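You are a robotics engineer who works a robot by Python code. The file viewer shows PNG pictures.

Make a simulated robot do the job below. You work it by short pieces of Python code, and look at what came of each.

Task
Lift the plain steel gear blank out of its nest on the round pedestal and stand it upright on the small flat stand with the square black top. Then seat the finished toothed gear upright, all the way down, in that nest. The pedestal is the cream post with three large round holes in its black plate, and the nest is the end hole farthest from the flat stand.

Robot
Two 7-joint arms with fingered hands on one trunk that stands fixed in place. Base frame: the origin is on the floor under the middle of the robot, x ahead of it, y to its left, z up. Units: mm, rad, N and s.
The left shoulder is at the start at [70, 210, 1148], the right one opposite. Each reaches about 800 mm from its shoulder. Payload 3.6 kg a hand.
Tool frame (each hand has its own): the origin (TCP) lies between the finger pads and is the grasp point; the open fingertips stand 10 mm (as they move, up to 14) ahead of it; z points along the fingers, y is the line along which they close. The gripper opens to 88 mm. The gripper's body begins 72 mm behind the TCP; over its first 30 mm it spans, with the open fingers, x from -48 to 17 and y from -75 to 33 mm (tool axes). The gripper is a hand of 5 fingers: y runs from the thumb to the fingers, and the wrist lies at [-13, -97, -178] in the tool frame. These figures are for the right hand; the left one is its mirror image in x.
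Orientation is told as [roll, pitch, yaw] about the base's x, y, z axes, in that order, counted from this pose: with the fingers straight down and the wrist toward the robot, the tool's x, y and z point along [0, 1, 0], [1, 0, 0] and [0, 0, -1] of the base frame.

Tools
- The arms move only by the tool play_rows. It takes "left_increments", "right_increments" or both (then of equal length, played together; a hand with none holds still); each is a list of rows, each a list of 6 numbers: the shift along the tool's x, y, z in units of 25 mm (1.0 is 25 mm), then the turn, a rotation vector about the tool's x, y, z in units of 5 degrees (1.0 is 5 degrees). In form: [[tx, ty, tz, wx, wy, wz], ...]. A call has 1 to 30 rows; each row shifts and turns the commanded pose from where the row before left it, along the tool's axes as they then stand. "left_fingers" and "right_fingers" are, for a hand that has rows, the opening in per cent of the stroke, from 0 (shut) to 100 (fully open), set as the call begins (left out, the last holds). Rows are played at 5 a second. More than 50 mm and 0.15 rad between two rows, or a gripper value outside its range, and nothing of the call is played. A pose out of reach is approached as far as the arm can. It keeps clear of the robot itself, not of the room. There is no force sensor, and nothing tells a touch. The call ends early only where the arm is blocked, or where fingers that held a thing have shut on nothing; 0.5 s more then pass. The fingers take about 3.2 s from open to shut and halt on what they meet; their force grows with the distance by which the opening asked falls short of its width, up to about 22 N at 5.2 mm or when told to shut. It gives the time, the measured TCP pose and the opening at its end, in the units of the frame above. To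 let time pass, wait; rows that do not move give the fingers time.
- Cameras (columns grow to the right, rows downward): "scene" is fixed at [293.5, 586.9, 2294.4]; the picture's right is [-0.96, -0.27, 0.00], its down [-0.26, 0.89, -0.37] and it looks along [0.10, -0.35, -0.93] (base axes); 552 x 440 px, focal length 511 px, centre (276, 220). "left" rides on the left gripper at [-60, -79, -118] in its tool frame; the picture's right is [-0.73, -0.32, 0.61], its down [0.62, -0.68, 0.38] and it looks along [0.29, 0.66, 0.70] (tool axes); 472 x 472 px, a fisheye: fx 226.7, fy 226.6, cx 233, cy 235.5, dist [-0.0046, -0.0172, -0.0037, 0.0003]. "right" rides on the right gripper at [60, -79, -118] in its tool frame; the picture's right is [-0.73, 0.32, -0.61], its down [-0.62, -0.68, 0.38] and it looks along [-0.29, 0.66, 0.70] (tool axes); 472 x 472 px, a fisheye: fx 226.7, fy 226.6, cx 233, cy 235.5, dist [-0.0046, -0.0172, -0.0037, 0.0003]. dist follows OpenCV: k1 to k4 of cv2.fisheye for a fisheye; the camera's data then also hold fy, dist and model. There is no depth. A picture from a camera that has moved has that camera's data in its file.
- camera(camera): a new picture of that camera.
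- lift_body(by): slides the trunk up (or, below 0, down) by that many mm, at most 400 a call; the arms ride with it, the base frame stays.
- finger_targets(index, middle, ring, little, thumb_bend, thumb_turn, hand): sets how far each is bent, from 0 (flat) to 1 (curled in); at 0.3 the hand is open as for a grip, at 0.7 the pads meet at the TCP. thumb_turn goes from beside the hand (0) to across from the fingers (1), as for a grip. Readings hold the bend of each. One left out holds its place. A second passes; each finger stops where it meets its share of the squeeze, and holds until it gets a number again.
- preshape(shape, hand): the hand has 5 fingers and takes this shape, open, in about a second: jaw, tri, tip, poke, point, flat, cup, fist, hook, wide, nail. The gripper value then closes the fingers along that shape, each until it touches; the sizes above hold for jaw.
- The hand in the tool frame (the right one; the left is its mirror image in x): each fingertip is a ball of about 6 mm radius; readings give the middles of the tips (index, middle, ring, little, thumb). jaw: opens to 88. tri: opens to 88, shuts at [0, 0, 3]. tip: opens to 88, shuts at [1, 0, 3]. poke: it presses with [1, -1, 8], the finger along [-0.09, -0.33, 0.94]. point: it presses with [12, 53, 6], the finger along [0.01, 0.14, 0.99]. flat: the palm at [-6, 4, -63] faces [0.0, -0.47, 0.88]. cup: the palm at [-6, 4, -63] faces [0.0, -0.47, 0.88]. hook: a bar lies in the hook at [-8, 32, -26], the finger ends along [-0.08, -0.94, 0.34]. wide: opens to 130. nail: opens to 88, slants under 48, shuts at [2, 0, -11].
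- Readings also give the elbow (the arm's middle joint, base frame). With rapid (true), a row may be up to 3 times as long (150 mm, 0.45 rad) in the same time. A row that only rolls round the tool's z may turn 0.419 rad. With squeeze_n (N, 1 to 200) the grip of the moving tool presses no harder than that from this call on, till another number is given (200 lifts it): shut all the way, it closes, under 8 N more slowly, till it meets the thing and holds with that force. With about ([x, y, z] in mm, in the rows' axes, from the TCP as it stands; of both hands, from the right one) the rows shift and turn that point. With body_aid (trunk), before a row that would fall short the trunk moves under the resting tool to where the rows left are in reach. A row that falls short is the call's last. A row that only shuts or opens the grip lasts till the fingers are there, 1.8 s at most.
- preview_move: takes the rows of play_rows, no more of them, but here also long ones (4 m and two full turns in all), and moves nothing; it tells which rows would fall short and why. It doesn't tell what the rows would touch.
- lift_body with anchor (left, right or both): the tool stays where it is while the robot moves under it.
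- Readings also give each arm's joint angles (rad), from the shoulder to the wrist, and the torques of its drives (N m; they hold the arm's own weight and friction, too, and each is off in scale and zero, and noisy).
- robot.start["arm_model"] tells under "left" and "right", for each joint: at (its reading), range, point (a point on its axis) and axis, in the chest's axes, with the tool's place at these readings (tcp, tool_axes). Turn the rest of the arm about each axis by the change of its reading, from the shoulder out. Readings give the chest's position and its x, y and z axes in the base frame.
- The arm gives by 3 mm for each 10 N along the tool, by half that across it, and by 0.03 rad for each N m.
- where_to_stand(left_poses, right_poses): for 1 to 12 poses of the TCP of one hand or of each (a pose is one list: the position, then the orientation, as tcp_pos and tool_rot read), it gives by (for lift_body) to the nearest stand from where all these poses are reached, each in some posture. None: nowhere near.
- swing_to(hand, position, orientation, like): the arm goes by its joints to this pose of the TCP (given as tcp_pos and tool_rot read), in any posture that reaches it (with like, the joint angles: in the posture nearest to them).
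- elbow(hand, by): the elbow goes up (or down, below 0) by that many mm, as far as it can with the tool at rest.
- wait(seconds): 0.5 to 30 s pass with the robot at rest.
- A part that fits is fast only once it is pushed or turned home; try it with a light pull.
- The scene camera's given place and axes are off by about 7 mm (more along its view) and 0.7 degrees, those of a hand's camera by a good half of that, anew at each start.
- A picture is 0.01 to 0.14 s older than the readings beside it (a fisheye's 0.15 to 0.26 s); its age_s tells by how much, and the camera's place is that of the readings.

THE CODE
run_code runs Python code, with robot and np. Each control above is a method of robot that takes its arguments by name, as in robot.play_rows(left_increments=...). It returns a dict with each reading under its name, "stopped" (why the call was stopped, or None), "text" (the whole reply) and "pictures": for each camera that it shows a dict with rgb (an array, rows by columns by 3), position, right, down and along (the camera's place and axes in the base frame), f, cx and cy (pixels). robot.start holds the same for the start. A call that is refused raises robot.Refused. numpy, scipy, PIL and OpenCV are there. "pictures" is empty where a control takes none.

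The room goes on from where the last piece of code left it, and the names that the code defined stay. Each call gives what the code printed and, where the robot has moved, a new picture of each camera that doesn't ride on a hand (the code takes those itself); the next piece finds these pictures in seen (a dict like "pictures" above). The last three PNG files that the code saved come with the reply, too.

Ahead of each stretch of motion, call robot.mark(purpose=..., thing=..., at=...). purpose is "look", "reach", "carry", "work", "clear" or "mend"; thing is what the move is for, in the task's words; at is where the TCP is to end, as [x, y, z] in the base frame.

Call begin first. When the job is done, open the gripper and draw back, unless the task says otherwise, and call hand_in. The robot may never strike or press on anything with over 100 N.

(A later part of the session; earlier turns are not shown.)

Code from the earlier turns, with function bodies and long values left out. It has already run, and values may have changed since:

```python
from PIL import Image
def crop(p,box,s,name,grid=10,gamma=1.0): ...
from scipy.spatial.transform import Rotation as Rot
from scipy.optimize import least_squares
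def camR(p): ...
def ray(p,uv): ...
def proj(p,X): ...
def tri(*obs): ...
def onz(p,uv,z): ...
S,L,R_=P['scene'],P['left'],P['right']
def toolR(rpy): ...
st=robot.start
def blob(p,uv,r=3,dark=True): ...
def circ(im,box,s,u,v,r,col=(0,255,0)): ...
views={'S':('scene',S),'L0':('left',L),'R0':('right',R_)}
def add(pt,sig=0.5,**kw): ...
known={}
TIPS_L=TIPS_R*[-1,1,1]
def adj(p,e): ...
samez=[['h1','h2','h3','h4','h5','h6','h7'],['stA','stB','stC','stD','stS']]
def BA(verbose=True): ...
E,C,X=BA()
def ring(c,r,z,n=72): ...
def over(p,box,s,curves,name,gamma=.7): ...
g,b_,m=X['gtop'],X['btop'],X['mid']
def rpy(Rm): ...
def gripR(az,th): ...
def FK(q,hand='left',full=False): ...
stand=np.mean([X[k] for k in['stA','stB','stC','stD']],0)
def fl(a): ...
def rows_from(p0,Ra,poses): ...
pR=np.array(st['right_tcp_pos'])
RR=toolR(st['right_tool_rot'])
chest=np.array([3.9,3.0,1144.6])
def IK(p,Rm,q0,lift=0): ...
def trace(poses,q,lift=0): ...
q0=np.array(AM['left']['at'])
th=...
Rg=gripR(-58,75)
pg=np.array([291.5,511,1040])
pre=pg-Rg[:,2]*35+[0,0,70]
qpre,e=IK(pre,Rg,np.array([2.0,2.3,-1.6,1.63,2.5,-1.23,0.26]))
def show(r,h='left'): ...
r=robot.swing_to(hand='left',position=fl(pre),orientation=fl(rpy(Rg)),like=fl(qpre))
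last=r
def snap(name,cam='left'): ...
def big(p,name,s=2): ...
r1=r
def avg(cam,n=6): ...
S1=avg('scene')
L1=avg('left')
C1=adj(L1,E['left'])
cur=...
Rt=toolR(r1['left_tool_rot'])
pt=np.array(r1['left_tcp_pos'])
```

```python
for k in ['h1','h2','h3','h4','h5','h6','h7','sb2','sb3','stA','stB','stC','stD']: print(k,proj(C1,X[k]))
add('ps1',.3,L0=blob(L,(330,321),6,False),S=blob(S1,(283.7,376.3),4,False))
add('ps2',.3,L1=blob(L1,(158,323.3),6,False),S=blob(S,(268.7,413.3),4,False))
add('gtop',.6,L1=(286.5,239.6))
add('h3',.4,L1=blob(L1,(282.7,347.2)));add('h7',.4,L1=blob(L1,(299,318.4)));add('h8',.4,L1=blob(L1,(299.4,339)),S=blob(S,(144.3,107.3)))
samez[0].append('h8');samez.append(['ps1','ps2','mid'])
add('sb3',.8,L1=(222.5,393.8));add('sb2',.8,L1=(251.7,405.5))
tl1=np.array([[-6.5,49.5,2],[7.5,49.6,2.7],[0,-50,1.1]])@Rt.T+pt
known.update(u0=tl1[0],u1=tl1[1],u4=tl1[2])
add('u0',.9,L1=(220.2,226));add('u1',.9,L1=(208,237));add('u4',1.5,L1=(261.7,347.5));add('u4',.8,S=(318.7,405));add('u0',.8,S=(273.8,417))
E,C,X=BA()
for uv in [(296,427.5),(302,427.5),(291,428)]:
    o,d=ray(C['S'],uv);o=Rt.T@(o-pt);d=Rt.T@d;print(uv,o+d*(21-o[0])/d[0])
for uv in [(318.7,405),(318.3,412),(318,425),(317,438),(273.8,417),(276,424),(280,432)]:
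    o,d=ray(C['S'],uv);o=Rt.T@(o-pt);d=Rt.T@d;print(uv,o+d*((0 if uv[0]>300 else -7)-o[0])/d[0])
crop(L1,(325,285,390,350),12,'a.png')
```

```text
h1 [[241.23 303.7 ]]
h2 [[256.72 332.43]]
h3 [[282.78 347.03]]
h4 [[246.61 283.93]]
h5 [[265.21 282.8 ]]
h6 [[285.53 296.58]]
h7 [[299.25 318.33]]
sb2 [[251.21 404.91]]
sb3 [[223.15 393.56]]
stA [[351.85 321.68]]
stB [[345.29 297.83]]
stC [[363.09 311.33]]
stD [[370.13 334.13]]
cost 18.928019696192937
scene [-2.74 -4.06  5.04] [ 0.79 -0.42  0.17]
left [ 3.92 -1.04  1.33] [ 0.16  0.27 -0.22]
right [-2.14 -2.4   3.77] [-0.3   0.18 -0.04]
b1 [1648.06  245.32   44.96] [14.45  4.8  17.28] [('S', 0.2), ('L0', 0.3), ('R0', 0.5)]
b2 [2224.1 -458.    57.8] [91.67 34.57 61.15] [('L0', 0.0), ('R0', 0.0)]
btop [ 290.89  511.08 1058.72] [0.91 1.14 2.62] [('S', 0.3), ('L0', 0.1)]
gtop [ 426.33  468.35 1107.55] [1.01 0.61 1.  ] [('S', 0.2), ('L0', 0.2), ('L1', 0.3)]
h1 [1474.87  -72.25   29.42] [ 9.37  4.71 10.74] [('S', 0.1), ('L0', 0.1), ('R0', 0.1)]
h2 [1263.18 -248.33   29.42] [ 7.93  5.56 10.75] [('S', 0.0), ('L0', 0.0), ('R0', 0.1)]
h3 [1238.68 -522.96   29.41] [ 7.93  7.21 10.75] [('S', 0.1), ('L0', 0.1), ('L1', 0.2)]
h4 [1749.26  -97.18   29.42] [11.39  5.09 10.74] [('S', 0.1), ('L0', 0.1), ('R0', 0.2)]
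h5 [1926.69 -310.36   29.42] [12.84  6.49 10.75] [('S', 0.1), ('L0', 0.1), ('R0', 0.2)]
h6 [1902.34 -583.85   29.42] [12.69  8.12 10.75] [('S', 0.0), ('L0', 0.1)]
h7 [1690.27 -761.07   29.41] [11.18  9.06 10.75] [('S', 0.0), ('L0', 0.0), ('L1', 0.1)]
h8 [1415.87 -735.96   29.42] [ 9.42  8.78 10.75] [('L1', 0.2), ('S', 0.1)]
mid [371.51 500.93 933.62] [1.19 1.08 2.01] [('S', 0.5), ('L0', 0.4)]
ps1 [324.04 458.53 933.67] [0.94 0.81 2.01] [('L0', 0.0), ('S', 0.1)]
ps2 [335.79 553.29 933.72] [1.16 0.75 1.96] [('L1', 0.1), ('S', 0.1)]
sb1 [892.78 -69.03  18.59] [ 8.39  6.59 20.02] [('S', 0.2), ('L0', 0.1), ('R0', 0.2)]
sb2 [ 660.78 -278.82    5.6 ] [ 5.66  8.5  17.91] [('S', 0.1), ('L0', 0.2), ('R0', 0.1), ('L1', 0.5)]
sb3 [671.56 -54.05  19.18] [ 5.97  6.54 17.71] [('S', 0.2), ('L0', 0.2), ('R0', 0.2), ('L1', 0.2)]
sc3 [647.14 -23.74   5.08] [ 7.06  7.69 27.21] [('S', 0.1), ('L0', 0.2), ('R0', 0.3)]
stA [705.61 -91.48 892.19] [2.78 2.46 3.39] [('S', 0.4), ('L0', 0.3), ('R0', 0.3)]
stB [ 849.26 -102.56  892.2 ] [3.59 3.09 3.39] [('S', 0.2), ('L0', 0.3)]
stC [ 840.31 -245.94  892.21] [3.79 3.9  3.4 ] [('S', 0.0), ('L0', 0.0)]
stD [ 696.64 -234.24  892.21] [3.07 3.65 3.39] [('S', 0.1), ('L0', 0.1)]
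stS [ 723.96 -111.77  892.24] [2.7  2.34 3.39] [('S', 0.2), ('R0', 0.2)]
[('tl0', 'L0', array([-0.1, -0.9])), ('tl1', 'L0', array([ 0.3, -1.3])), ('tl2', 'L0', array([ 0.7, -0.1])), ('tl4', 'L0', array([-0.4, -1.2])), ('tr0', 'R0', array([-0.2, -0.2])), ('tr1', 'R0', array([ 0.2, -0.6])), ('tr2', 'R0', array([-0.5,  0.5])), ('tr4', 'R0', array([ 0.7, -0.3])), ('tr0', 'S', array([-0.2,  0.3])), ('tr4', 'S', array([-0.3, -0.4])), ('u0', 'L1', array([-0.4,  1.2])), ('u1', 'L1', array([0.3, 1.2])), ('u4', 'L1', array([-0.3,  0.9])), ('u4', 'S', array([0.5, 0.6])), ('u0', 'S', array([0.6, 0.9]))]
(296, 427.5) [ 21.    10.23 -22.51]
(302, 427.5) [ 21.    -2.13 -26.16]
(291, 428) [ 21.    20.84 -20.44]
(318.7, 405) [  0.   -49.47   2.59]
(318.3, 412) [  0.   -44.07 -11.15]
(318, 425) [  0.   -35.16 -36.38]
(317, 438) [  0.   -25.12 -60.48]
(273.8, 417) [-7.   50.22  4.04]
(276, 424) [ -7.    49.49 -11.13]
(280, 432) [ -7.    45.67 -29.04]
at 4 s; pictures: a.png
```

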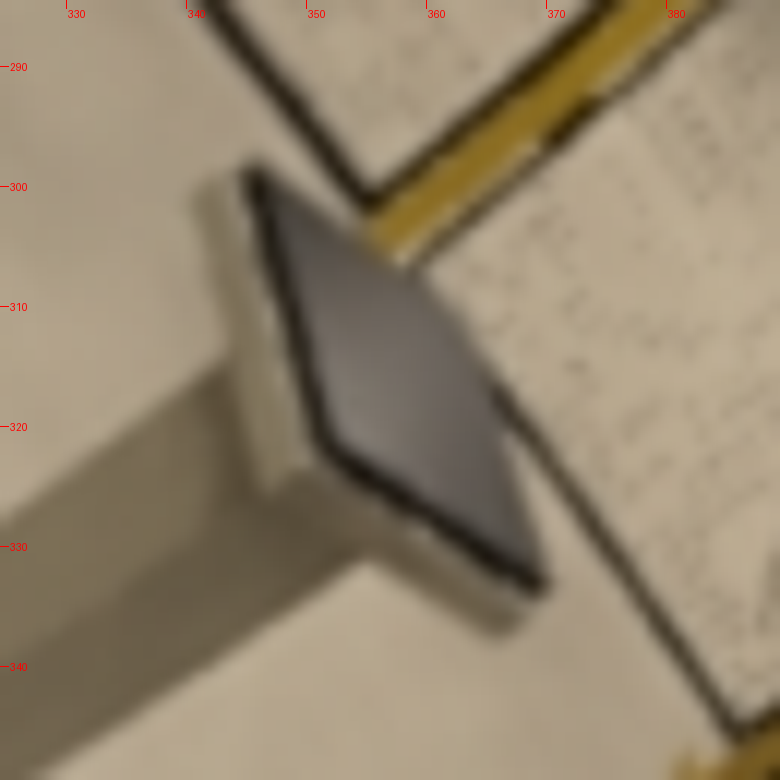

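```python
from scipy.ndimage import map_coordinates,gaussian_filter
def cdist(p,c,r,z,uv):
    q=proj(p,ring(c,r,z,720));uv=np.array(uv,float)
    i=np.argmin(((uv[:,None]-q[None,:-1])**2).sum(2),1);t=q[i+1]-q[i];t/=np.linalg.norm(t,axis=1)[:,None]
    n=np.c_[t[:,1],-t[:,0]];n*=np.sign(((q[i]-q.mean(0))*n).sum(1))[:,None]
    return ((uv-q[i])*n).sum(1),n
def refine(p,uv,n,w=1.5):
    gI=gaussian_filter(p['rgb'].astype(float).mean(2),.5);s=np.arange(-w,w+.01,.1);out=[]
    for a,b in zip(np.array(uv,float),n):
        f=lambda o:map_coordinates(gI,(a[None]+(s+o)[:,None]*b)[:,::-1].T,order=3)
        out.append(a+b*s[np.argmax(abs(f(.4)-f(-.4)))])
    return np.array(out)
C['S']['rgb']=S1['rgb']
ed=[('L1','top',[(223,300.5),(226,301.5),(232,305),(237,309.5),(240.5,314.5)]),
('L1','dl',[(154.8,350),(157,362),(163,373),(172,381),(182,384.3),(192,384.8),(203,382)]),
('L1','du',[(206,374.5),(220,371.5),(229,363),(192,371.5),(168,340)]),
('L0','top',[(260.8,362),(262,369),(266.5,376),(273,380),(280,343.5),(290,347.5)]),
('L0','bore',[(267.6,362),(271,353.5),(279,350),(287,353.5),(289.8,361),(286.5,369.5),(279,373),(271,370.5)]),
('L0','dl',[(312,332),(321,337.5),(328,347),(330.3,356),(328,367),(323,373.5)]),
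('L0','du',[(283,334.5),(290,331.3),(298,330.7),(295,386),(288,385)]),
('S','du',[(275.3,400),(278,410),(284,416),(292,417.6),(300,415.3),(306.5,408),(308.6,399),(305,388.5),(299,383.7),(291,382),(283,384.7),(277.3,391)])]
ed2=[]
for v,k,uv in ed:
    rz={'top':(22.5,1060),'bore':(13.8,1060),'du':(39,1012),'dl':(39,973)}[k]
    ed2.append((v,k,refine(C[v],uv,cdist(C[v],X['btop'],*rz,uv)[1],1.2)))
def f(x):
    rz={'top':(x[2],x[3]),'bore':(x[4],x[3]),'du':(x[5],x[6]),'dl':(x[5],x[7])}
    return np.concatenate([cdist(C[v],x[:2],*rz[k],uv)[0] for v,k,uv in ed2])
s=least_squares(f,[291,511,22.5,1060,13.8,39,1012,973],diff_step=1e-5,loss='soft_l1',f_scale=.5);print(s.x,s.fun.round(1))
bx=s.x
cur=[ring(bx,bx[2],bx[3]),ring(bx,bx[4],bx[3]),ring(bx,bx[5],bx[6]),ring(bx,bx[5],bx[7])]
a=over(C['L1'],(145,290,250,395),6,cur,None);b=over(C['L0'],(245,300,350,405),6,cur,None)
W=Image.new('RGB',(1260,630));W.paste(a,(0,0));W.paste(b,(630,0));W.save('a.png')
pg=np.array([bx[0],bx[1],bx[3]-16])
poses=[(pg-Rg[:,2]*25+[0,0,5],Rg),(pg,Rg),(pg+[0,0,75],Rg),([325,440,1180],Rg),([400,355,1200],gripR(-55,th)),([510,240,1180],gripR(-52,th)),([630,70,1130],gripR(-54,th)),(stand+[-27,20,190],gripR(-57,th)),(stand+[-27,20,160],gripR(-57,th))]
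rr=rows_from(pR,RR,[([450,-330,1200],RR)]*len(poses))
r=robot.preview_move(left_increments=rows_from(pre,Rg,poses),right_increments=rr);print(r['text'])
```

```text
[ 290.13  510.88   21.96 1061.99   14.44   38.75 1014.11  969.76] [ 0.7  0.7  0.6 -1.4  0.4 -0.4  0.5 -0.4  0.1 -0.   0.3  0.2 -0.7 -0.4 -0.2  0.1  0.2 -0.5 -0.2 -0.7  0.8 -0.6 -0.1  0.2 -0.8  0.9  0.4  0.1  0.4
 -1.  -1.4  0.   0.1 -0.1 -0.1  0.2  0.3  0.3 -0.1 -0.4  0.1  0.2 -0.2  0.9  0.5  0.4 -0.1  0.   0.4  0.2 -0.2 -0.2 -0.5 -0.3]
every row is in reach
left fingertips at the last pose, as now bent (base frame): [[790.0, -123.0, 1059.0], [789.0, -120.0, 1045.0], [714.0, -108.0, 1044.0], [710.0, -102.0, 1036.0], [705.0, -174.0, 1052.0]]
right fingertips at the last pose, as now bent (base frame): [[497.0, -327.0, 1199.0], [498.0, -341.0, 1198.0], [498.0, -355.0, 1201.0], [496.0, -368.0, 1217.0], [398.0, -332.0, 1200.0]]
at 4 s; pictures: scene, a.png
```

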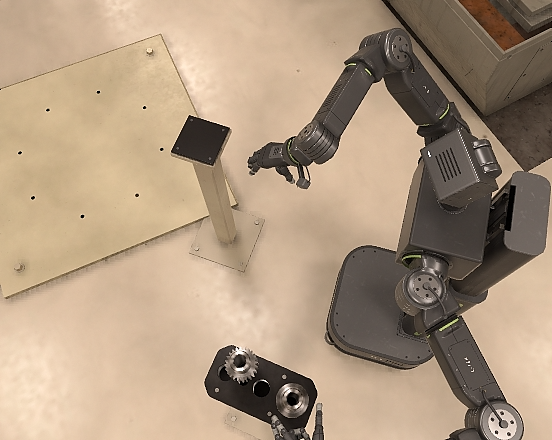

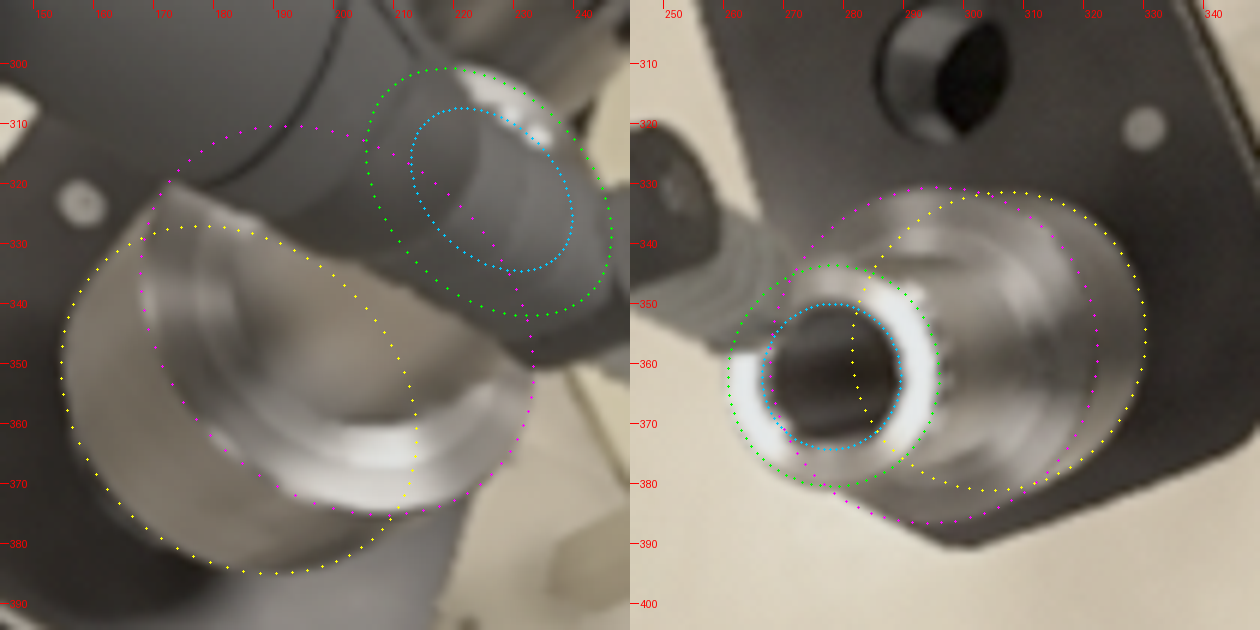

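```python
from scipy.interpolate import PchipInterpolator
cmd={'left':(pre.copy(),Rg.copy()),'right':(pR.copy(),RR.copy())}
def path(p0,Ra,way,n,ease=True):
    Ps=np.array([p0]+[w[0] for w in way],float);rv=np.array([[0,0,0]]+[Rot.from_matrix(Ra.T@w[1]).as_rotvec() for w in way])
    dd=np.hypot(np.linalg.norm(np.diff(Ps,axis=0),axis=1),250*np.linalg.norm(np.diff(rv,axis=0),axis=1))+1e-6
    s=np.r_[0,np.cumsum(dd)];s/=s[-1]
    k=np.arange(n)+.5;ramp=max(1,min(4,n/3))
    v=np.minimum(1,np.minimum(k,n-k)/ramp) if ease else np.ones(n)
    t=np.clip(np.cumsum(v)/v.sum(),0,1)
    Pi=PchipInterpolator(s,Ps)(t);Ri=PchipInterpolator(s,rv)(t)
    return [(a,Ra@Rot.from_rotvec(b).as_matrix()) for a,b in zip(Pi,Ri)]
def go(way,n,right=None,preview=False,ease=True,**kw):
    global last
    a={};new={}
    for h,w in (('left',way),('right',right)):
        if w:
            ps=path(*cmd[h],w,n,ease);a[h+'_increments']=rows_from(*cmd[h],ps);new[h]=ps[-1]
    if preview:
        A=np.array(a['left_increments']);print('max step',np.linalg.norm(A[:,:3],axis=1).max()*25,np.radians(np.linalg.norm(A[:,3:],axis=1).max()*5))
        print(robot.preview_move(**a)['text'].split('\n')[0]);return
    r=robot.play_rows(**a,**kw);cmd.update(new);last=r;show(r)
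    print('  err',np.array(r['left_tcp_pos'])-cmd['left'][0],np.degrees(Rot.from_matrix(toolR(r['left_tool_rot'])@cmd['left'][1].T).as_rotvec()))
    return r
nest0=np.array([290.3,511.0])
pg=np.r_[nest0,1044.8]-Rg[:,2]*4.5;print(pg)
robot.mark(purpose='reach',thing='plain steel gear blank',at=fl(pg))
r2=go([(pg-Rg[:,2]*18+[0,0,12],Rg),(pg,Rg)],8,left_fingers=70)
L2=avg('left');views['L2']=('left',L2);S2=avg('scene')
C2=adj(L2,E['left'])
over(C2,(120,200,330,420),5,cur,'a.png')
crop(S2,(255,365,335,440),10,'b.png',gamma=.7)
```

```text
[ 288.    514.69 1045.96]
t 5.6 stopped None
  tcp_pos [288.4, 514.4, 1045.6]
  tool_rot [-1.309, 0.002, 0.554]
  width 63.6
  bend [0.42, 0.42, 0.95, 0.96, 0.41, 0.99]
  fingertips [[-7.1, 36.2, 3.9], [6.7, 36.1, 3.2], [21.1, -6.5, -45.5], [30.0, -6.9, -52.5], [-0.3, -36.9, 2.8]]
  joint angles [1.925, 2.407, -1.815, 1.843, 2.574, -0.929, 0.086]
  joint torques [-4.0, -4.33, 6.21, 1.67, 0.45, 0.22, 0.0]
  elbow [-121.6, 436.4, 1069.1]
  chest [1.9, 2.4, 1146.9]
   left joints allow a turn about the tool's z of [1.047, -1.745]
  err [ 0.4  -0.29 -0.36] [-0.06  0.1  -0.26]
at 6 s; pictures: scene, a.png, b.png
```

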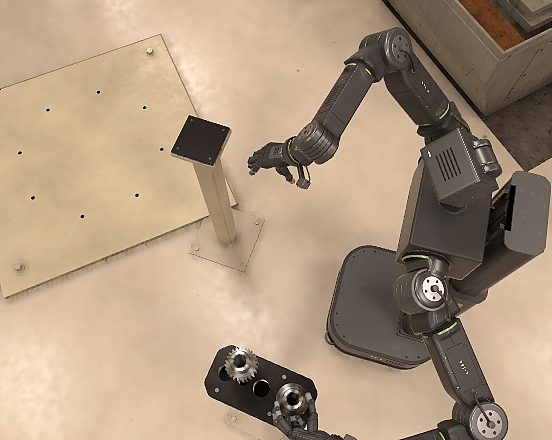

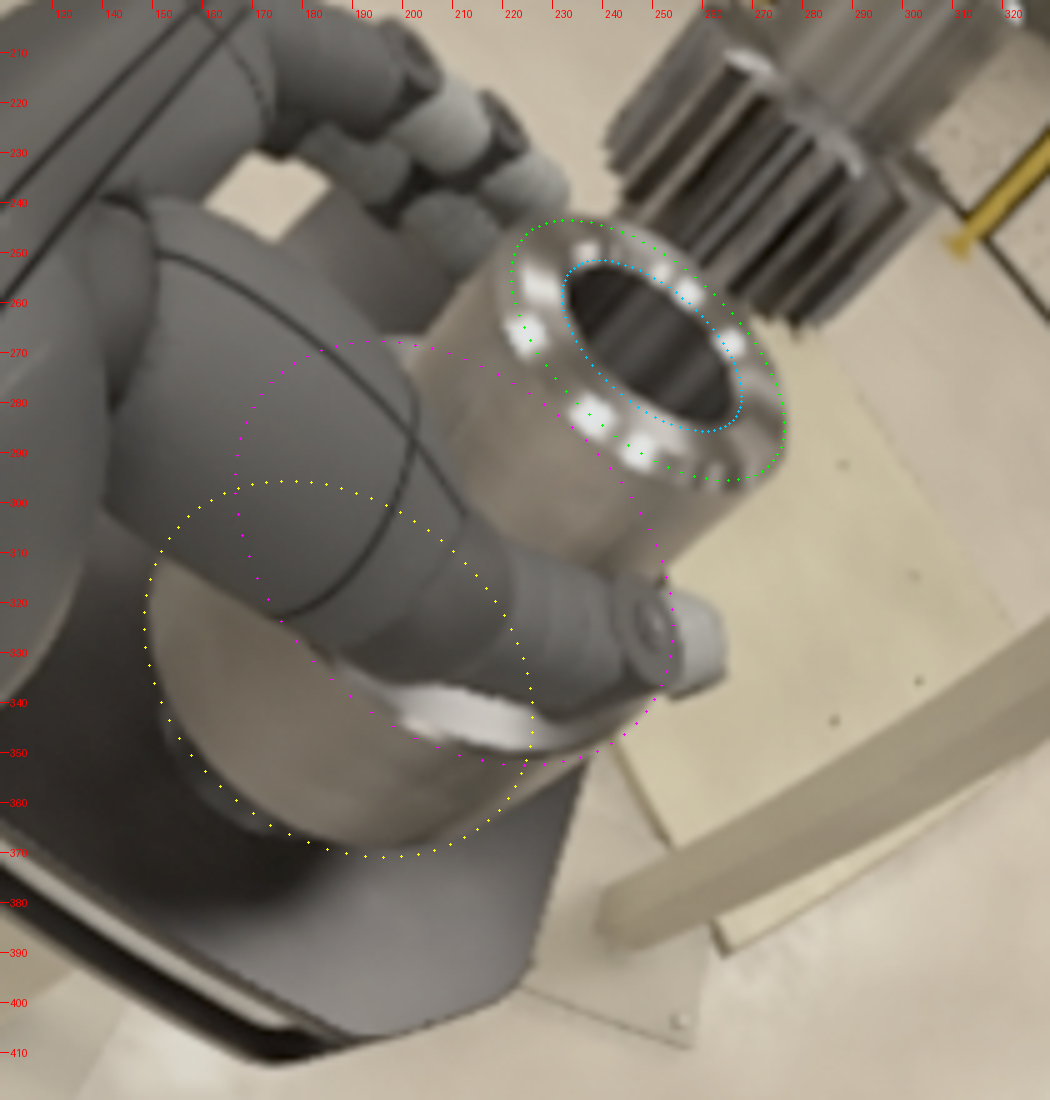

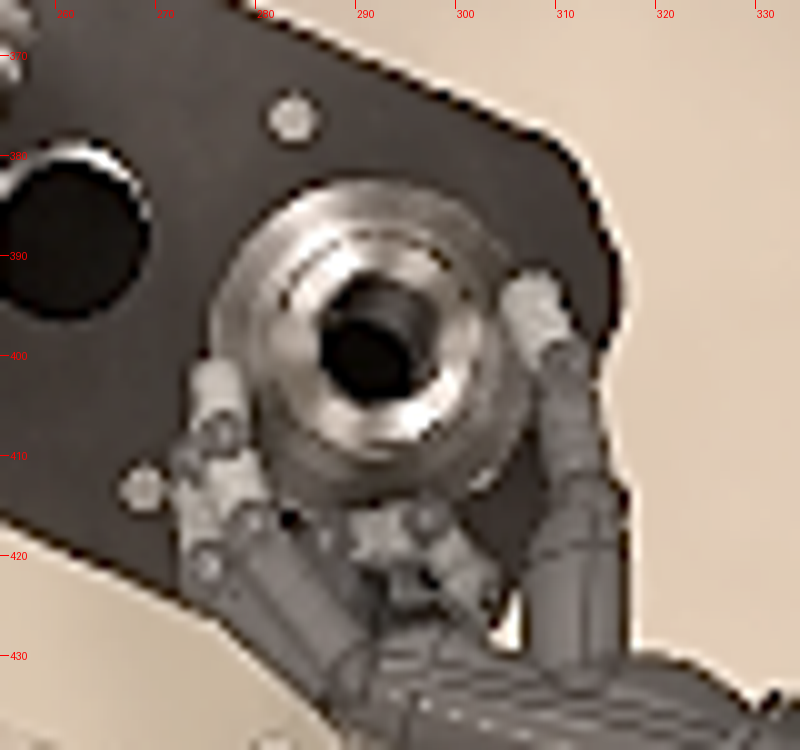

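```python
def hold(n=1,**kw):
    global last
    r=robot.play_rows(left_increments=[[0]*6]*n,**kw);last=r;show(r);return r
def play(poses,**kw):
    global last
    r=robot.play_rows(left_increments=rows_from(*cmd['left'],poses),**kw);cmd['left']=(np.array(poses[-1][0],float),poses[-1][1]);last=r;show(r)
    print('  err',np.array(r['left_tcp_pos'])-cmd['left'][0],np.degrees(Rot.from_matrix(toolR(r['left_tool_rot'])@cmd['left'][1].T).as_rotvec()))
    return r
pg=pg+Rg[:,2]*2+[0,0,.5]
r3=play([(pg,Rg)]*5,left_fingers=0)
L3=avg('left');S3=avg('scene');views['L3']=('left',L3)
over(adj(L3,E['left']),(120,200,330,420),5,cur,'a.png')
crop(S3,(255,365,335,440),10,'b.png',gamma=.7)
```

```text
t 7.2 stopped None
  tcp_pos [288.6, 511.7, 1044.9]
  tool_rot [-1.309, 0.004, 0.554]
  width 41.5
  bend [0.51, 0.51, 0.97, 0.98, 0.51, 1.0]
  fingertips [[-7.2, 26.3, 3.1], [7.5, 26.7, 2.9], [21.1, -5.9, -48.3], [29.5, -6.8, -54.3], [0.0, -28.0, 2.6]]
  joint angles [1.922, 2.407, -1.817, 1.854, 2.573, -0.92, 0.089]
  joint torques [-3.6, -4.36, 6.75, 0.9, 0.72, 0.15, -0.06]
  elbow [-125.5, 436.8, 1070.4]
  chest [2.0, 2.3, 1146.9]
   left joints allow a turn about the tool's z of [1.047, -1.745]
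  err [-0.42 -1.35 -1.05] [-0.12  0.19 -0.26]
at 7 s; pictures: scene, a.png, b.png
```

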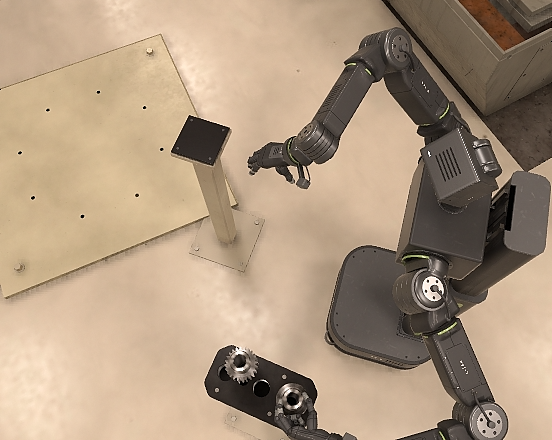

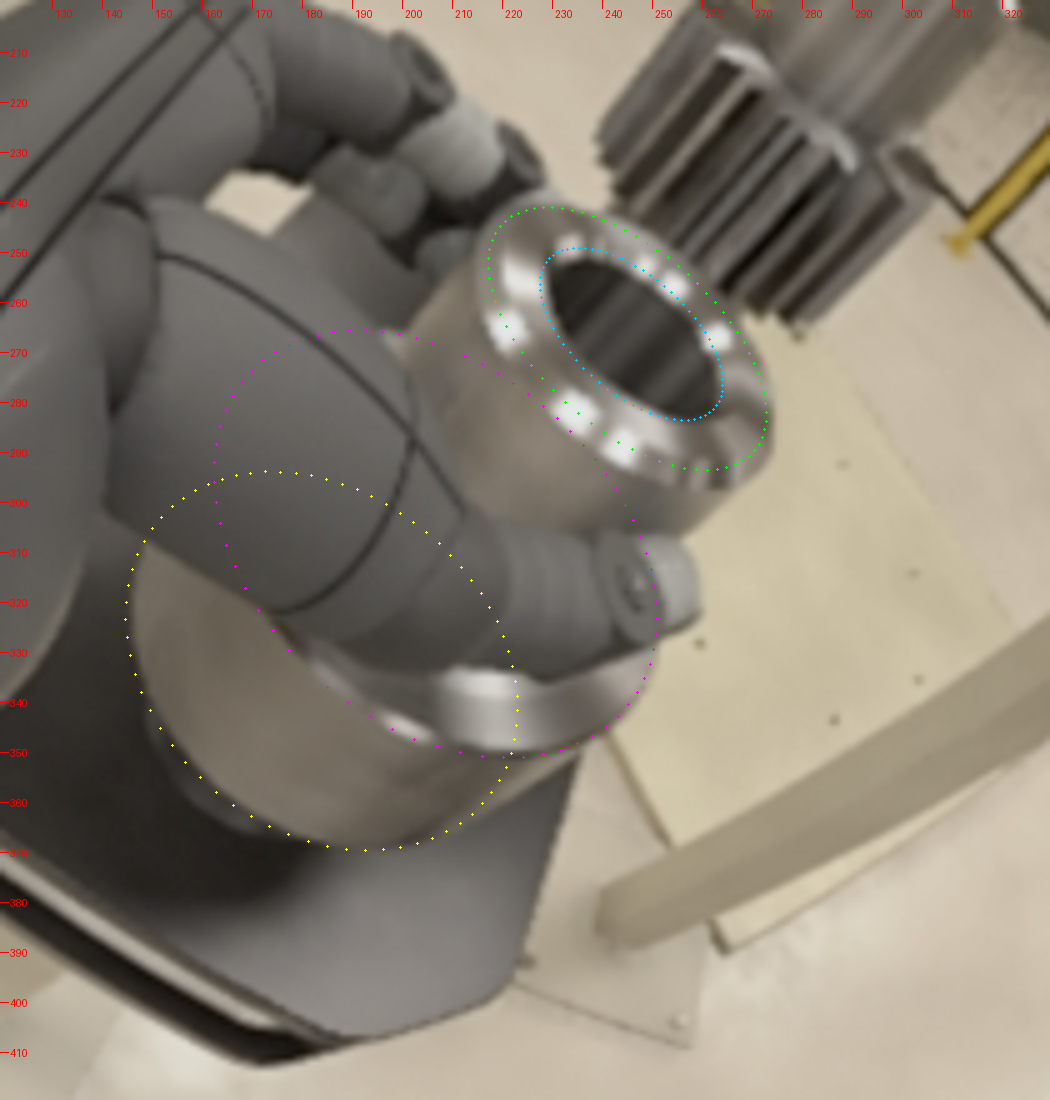

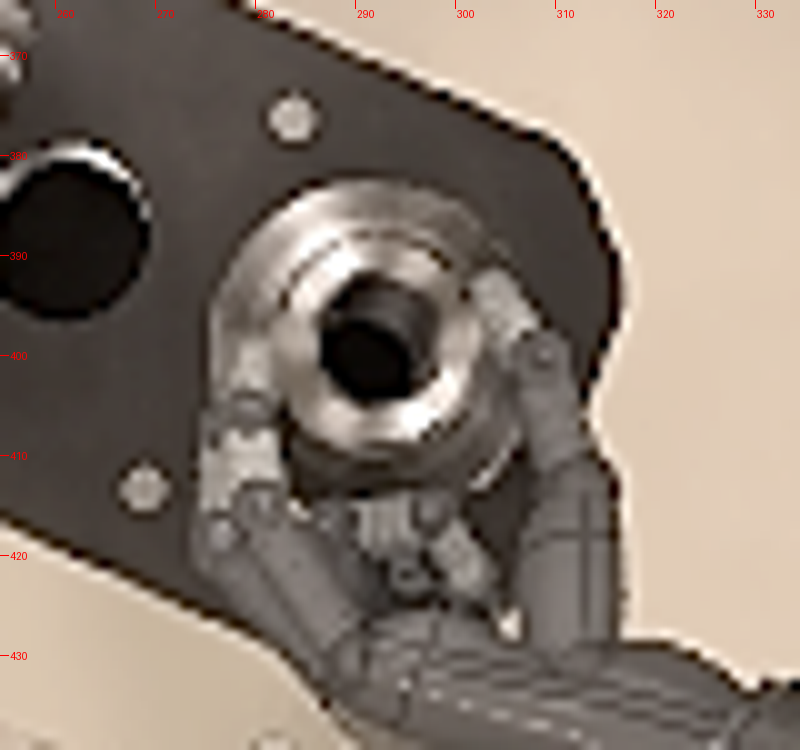

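```python
stand=np.mean([X[k] for k in['stA','stB','stC','stD']],0)
robot.mark(purpose='carry',thing='plain steel gear blank',at=fl(stand+[-25,18,158]))
r4=go([(pg+[0,0,28],Rg)],5)
L4=avg('left');S4=avg('scene');views['L4']=('left',L4)
def pose(r): return np.array(r['left_tcp_pos']),toolR(r['left_tool_rot'])
def carried(curves,ra,rb):
    pa,Ra=pose(ra);pb,Rb=pose(rb);return [((c-pa)@Ra)@Rb.T+pb for c in curves]
over(adj(L4,E['left']),(120,200,330,420),5,carried(cur,r3,r4),'a.png')
crop(S4,(255,365,335,440),10,'b.png',gamma=.7)
```

```text
t 9.3 stopped stopped in row 5 (left hand): the held thing left the tool; the commanded pose is now the measured one
  tcp_pos [290.4, 515.7, 1077.7]
  tool_rot [-1.31, -0.006, 0.561]
  width 14.0
  bend [0.7, 0.72, 1.0, 1.0, 0.67, 1.0]
  fingertips [[-7.4, 7.7, 1.2], [6.7, 5.3, -1.0], [19.9, -3.6, -55.2], [31.0, -5.0, -59.3], [-2.3, 3.4, -4.5]]
  joint angles [1.885, 2.393, -1.721, 1.868, 2.581, -0.923, 0.159]
  joint torques [-4.06, -3.63, 6.47, 1.16, 0.48, 0.12, -0.02]
  elbow [-122.8, 441.6, 1081.1]
  chest [2.1, 2.5, 1146.8]
   left joints allow a turn about the tool's z of [1.047, -1.745]
   stopped in row 5 (left hand) the held thing left the tool; the commanded pose is now the measured one
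  err [1.38 2.65 3.75] [ 0.13 -0.32  0.14]
at 10 s; pictures: scene, a.png, b.png
```

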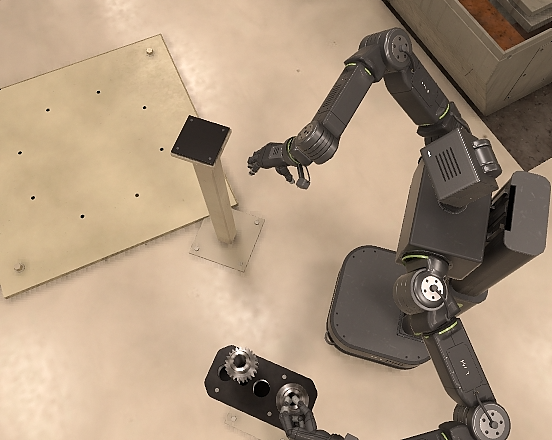

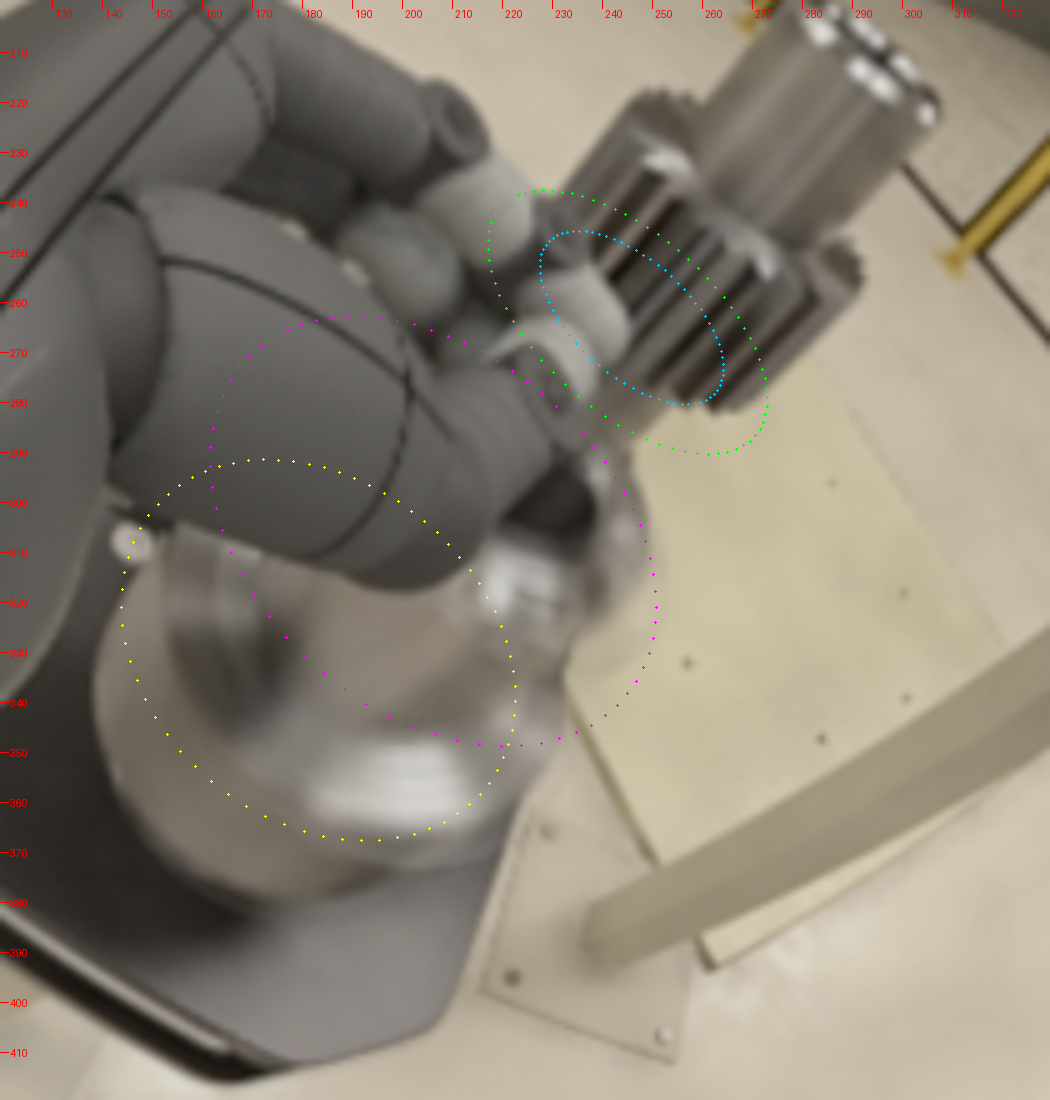

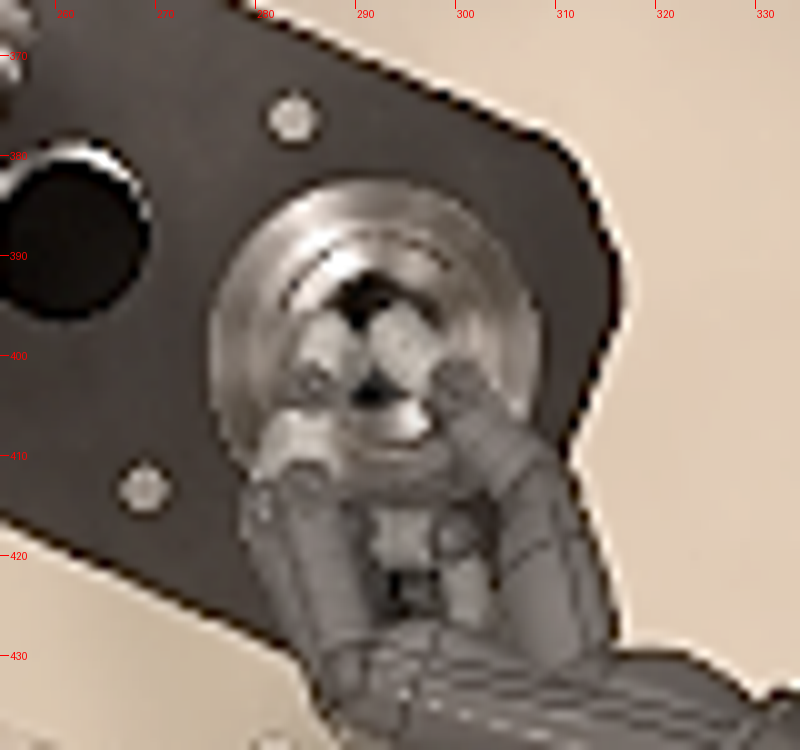

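```python
print(r4['text'])
L4=avg('left');views['L4']=('left',L4)
over(adj(L4,E['left']),(120,200,330,420),5,cur,'a.png')
cmd['left']=pose(r4)
plate=[onz(C['S'],uv,933.7) for uv in [(310,378),(316.5,390),(316,397),(305,426.5),(292,432.5),(209,396),(204,382),(218,350),(231,344.3)]]
Rd=gripR(-58,88)
print([((p-np.r_[nest0,984])@Rd).round() for p in plate])
dz=100
for off in [(-27,20),(-20,14),(-14,9),(-8,5),(0,0)]:
    pd=np.r_[nest0,984+dz]
    poses=[(pd-Rd[:,2]*40+[0,0,5],Rd),(pd+Rd[:,2]*3,Rd),(pd+[0,0,75],Rd),([320,445,1150+dz],Rd),([400,355,1175+dz],gripR(-55,88)),([510,240,1140+dz],gripR(-52,88)),([630,70,1080+dz],gripR(-54,88)),(stand+[*off,130+dz],gripR(-57,88)),(stand+[*off,96+dz],gripR(-57,88))]
    rr=rows_from(pR,RR,[([450,-330,1200],RR)]*len(poses))
    r=robot.preview_move(left_increments=rows_from(*cmd['left'],poses),right_increments=rr);print(off,r['text'].split('\n')[0])
```

```text
time_s: 9.3
left_tcp_pos: [290.4, 515.7, 1077.7]
left_tool_rot: [-1.31, -0.006, 0.561]
left_width: 14.0
left_shape: tri
left_bend: [0.7, 0.72, 1.0, 1.0, 0.67, 1.0]
left_fingertips: [[-7.4, 7.7, 1.2], [6.7, 5.3, -1.0], [19.9, -3.6, -55.2], [31.0, -5.0, -59.3], [-2.3, 3.4, -4.5]]
left_joint angles: [1.885, 2.393, -1.721, 1.868, 2.581, -0.923, 0.159]
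left_joint torques: [-4.06, -3.63, 6.47, 1.16, 0.48, 0.12, -0.02]
left_elbow: [-122.8, 441.6, 1081.1]
right_tcp_pos: [471.2, 44.3, 1203.0]
right_tool_rot: [-0.003, 0.002, 0.001]
right_width: 87.5
right_shape: jaw
right_bend: [0.3, 0.3, 0.3, 0.3, 0.3, 0.97]
right_fingertips: [[5.0, 48.4, 2.6], [-8.3, 50.0, 3.3], [-23.2, 49.3, 0.9], [-36.1, 48.4, -16.2], [0.0, -50.5, 1.1]]
right_joint angles: [2.386, 0.218, -1.759, 1.637, -1.414, 1.41, -1.751]
right_joint torques: [6.76, 1.52, 2.72, -2.94, -0.54, -0.14, -0.1]
right_elbow: [284.9, -248.8, 1367.5]
left joints allow a turn about the tool's z of: [1.047, -1.745]
trunk travel left (down, up): [-684.0, 256.0]
chest position: [2.1, 2.5, 1146.8]
chest axes: [[1.0, 0.0003, -0.0013], [-0.0003, 1.0, -0.0018], [0.0013, 0.0018, 1.0]]
stopped in row 5 (left hand): the held thing left the tool; the commanded pose is now the measured one
[array([ 49., -63.,  42.]), array([ 50., -70.,  10.]), array([ 51., -63.,  -6.]), array([ 53., -16., -64.]), array([ 53.,  18., -68.]), array([ 48., 195.,  71.]), array([ 47., 199., 107.]), array([ 44., 146., 175.]), array([ 44., 110., 180.])]
(-27, 20) every row is in reach
(-20, 14) every row is in reach
(-14, 9) every row is in reach
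(-8, 5) every row is in reach
(0, 0) every row is in reach
at 10 s; pictures: scene, a.png
```

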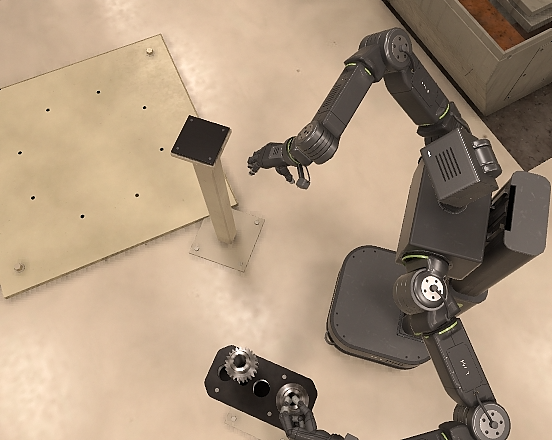

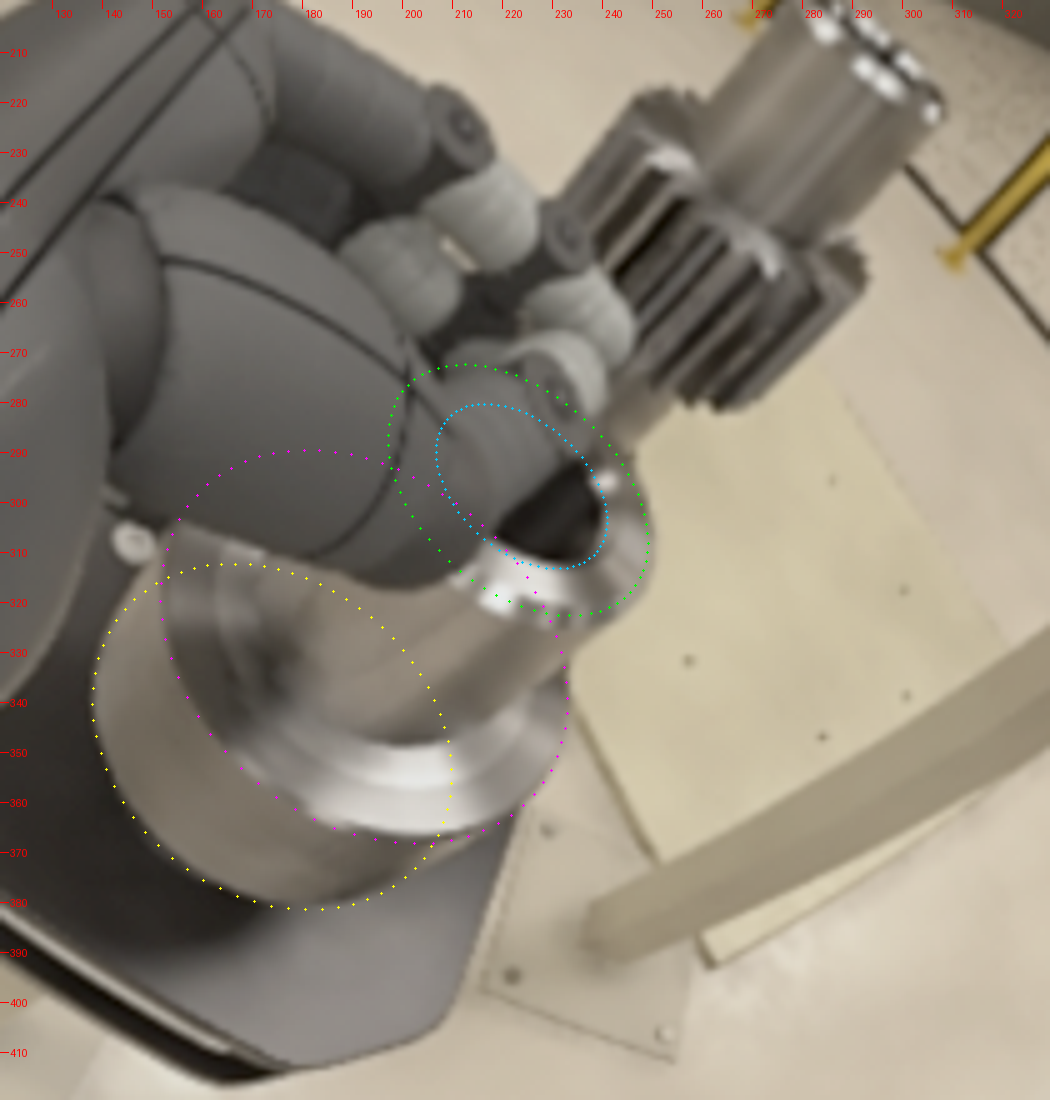

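```python
pd=np.r_[nest0,984]+Rd[:,2]*2
robot.mark(purpose='mend',thing='plain steel gear blank',at=fl(pd))
p5=np.r_[nest0,1090]-Rd[:,2]*35
r=go([(cmd['left'][0]+[-4,6,9],gripR(-58,79)),(p5,Rd)],6,left_fingers=100)
r=robot.preshape(shape='wide',hand='left');show(r)
r5=robot.lift_body(by=-102);show(r5);last=r5
L5=avg('left');S5=avg('scene');views['L5']=('left',L5)
over(adj(L5,E['left']),(100,160,340,400),5,cur,'a.png')
crop(S5,(245,365,345,440),10,'b.png',gamma=.7)
```

```text
t 11.5 stopped None
  tcp_pos [270.9, 537.2, 1089.3]
  tool_rot [-1.529, 0.001, 0.558]
  width 82.2
  bend [0.31, 0.3, 0.95, 0.96, 0.34, 0.98]
  fingertips [[-7.4, 48.5, 3.0], [7.9, 48.7, 4.1], [21.6, -6.1, -45.3], [31.4, -6.9, -52.1], [-0.6, -49.6, 1.4]]
  joint angles [2.105, 2.428, -1.773, 1.738, 2.613, -1.077, 0.239]
  joint torques [-3.33, -6.34, 5.9, 1.74, 0.68, 0.1, -0.09]
  elbow [-112.4, 432.2, 1033.7]
  chest [1.8, 2.5, 1146.9]
   left joints allow a turn about the tool's z of [0.873, -1.396]
  err [-0.86 -3.46 -1.92] [ 0.3   0.26 -0.03]
t 12.4 stopped None
  tcp_pos [270.8, 537.1, 1089.4]
  tool_rot [-1.529, 0.001, 0.558]
  width 127.2
  bend [0.14, 0.18, 0.2, 0.16, 0.0, 1.0]
  fingertips [[-5.4, 69.9, -10.6], [9.0, 68.5, -8.2], [24.4, 62.0, -8.5], [38.8, 56.9, -22.6], [0.9, -69.9, -11.8]]
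  joint angles [2.105, 2.428, -1.773, 1.738, 2.613, -1.075, 0.239]
  joint torques [-3.57, -7.06, 6.27, 1.91, 0.58, 0.24, -0.07]
  elbow [-112.4, 432.2, 1033.7]
  chest [1.9, 2.5, 1146.9]
t 14.3 stopped None
  tcp_pos [270.8, 538.4, 988.4]
  tool_rot [-1.529, 0.001, 0.558]
  width 129.1
  bend [0.13, 0.15, 0.12, 0.0, 0.0, 1.0]
  fingertips [[-5.0, 71.6, -11.9], [8.3, 70.5, -11.3], [23.0, 71.2, -15.0], [37.4, 65.2, -31.5], [0.4, -71.4, -13.1]]
  joint angles [2.11, 2.428, -1.773, 1.737, 2.608, -1.079, 0.243]
  joint torques [-3.12, -6.47, 5.95, 2.12, 0.6, 0.08, -0.11]
  elbow [-109.2, 433.6, 934.1]
  chest [1.1, 2.2, 1045.9]
at 14 s; pictures: scene, a.png, b.png
```

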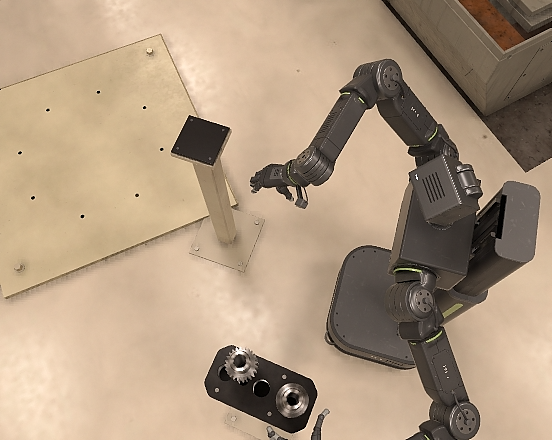

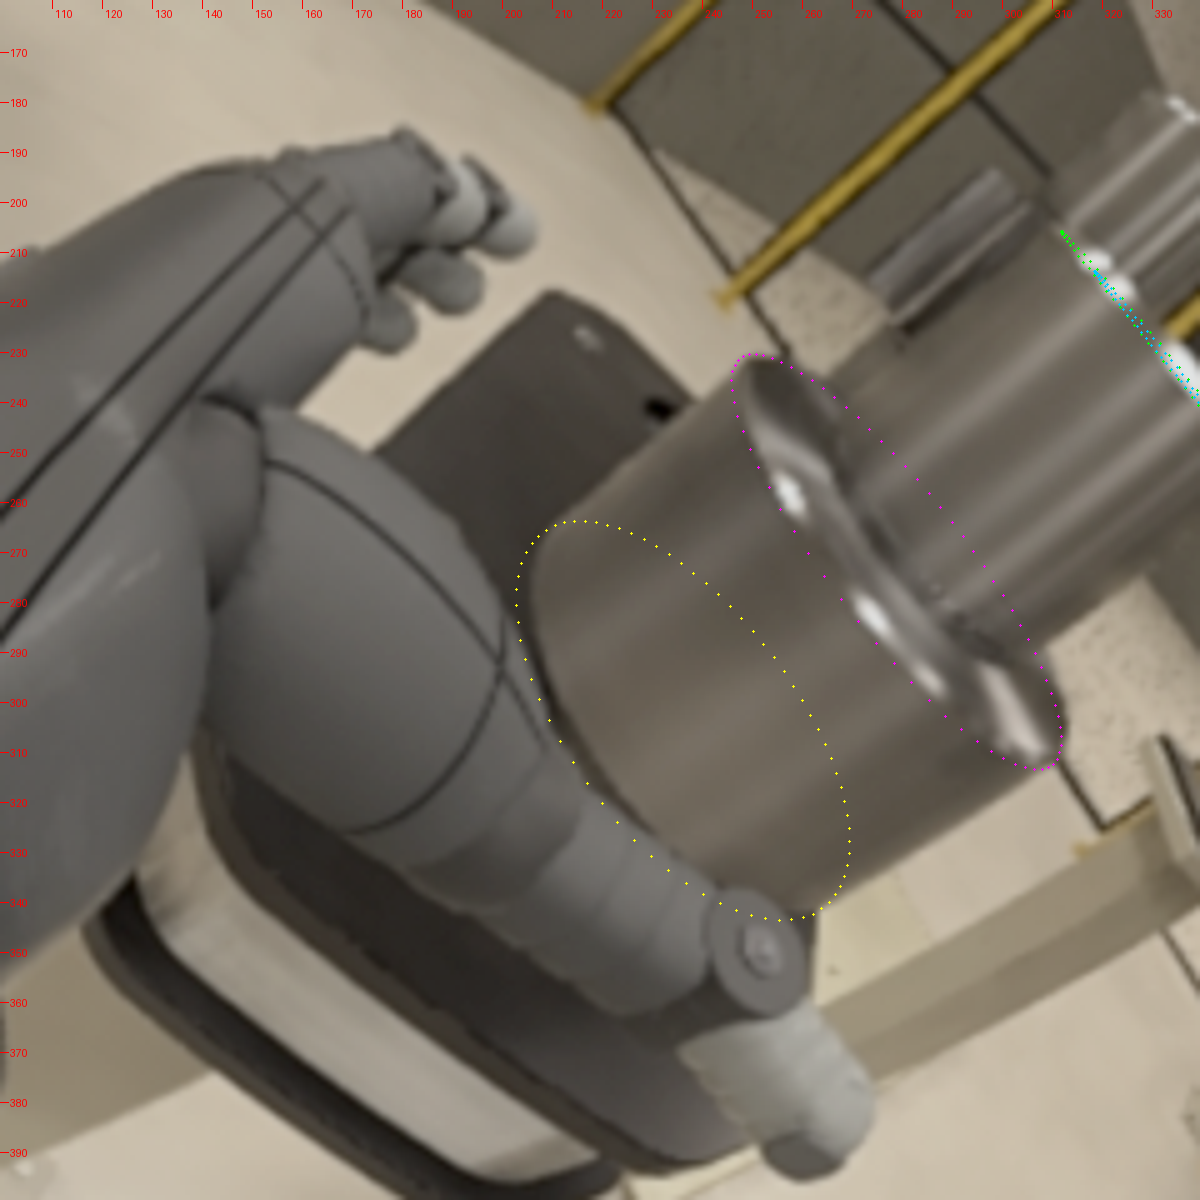

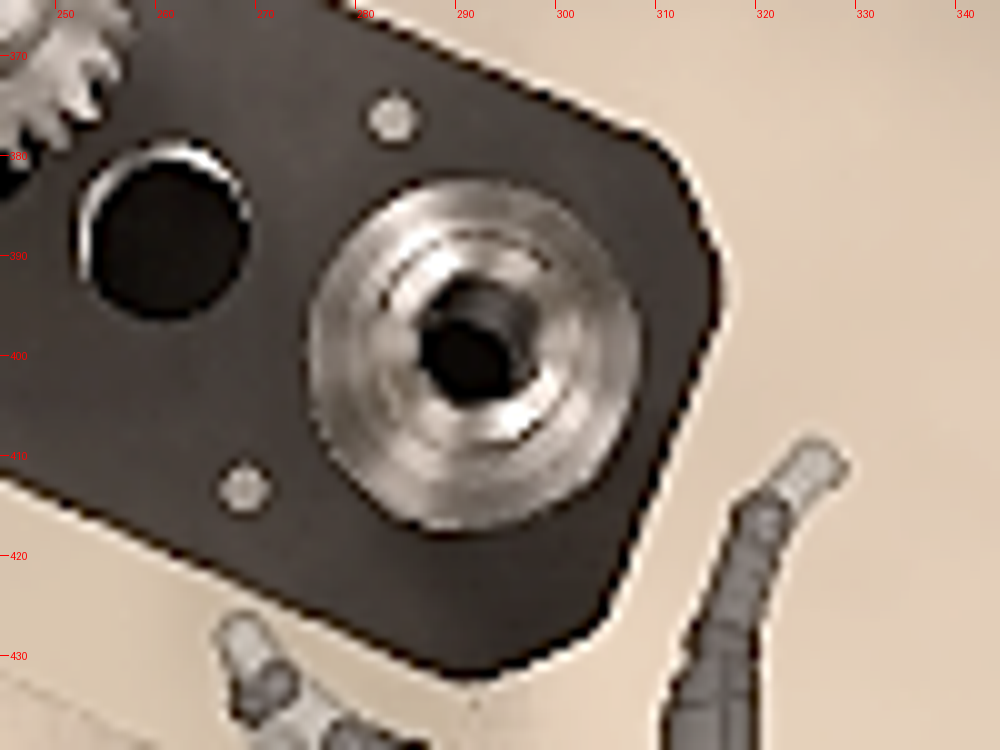

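```python
cmd['left']=(np.array([270.8,537.9,987.9]),pose(r5)[1])
pd=np.r_[nest0,985.5]+Rd[:,2]*2
r6=go([(pd,Rd)],6,left_fingers=76)
L6=avg('left');S6=avg('scene');views['L6']=('left',L6)
over(adj(L6,E['left']),(100,160,340,400),5,cur,'a.png')
crop(S6,(245,365,345,440),10,'b.png',gamma=.7)
```

```text
t 15.9 stopped None
  tcp_pos [289.8, 511.5, 987.4]
  tool_rot [-1.541, -0.004, 0.558]
  width 98.9
  bend [0.27, 0.26, 0.26, 0.23, 0.1, 0.97]
  fingertips [[-5.2, 54.9, -0.7], [9.0, 54.7, 0.9], [22.7, 56.4, -3.2], [36.2, 53.3, -19.6], [-0.3, -56.7, -1.5]]
  joint angles [2.121, 2.445, -1.824, 1.854, 2.588, -0.97, 0.26]
  joint torques [-2.82, -6.19, 5.81, 2.16, 0.51, 0.26, -0.06]
  elbow [-110.4, 427.6, 927.0]
  chest [1.3, 2.2, 1045.8]
   left joints allow a turn about the tool's z of [1.047, -1.571]
  err [-1.56  2.2   1.97] [-0.13 -0.35 -0.03]
at 16 s; pictures: scene, a.png, b.png
```

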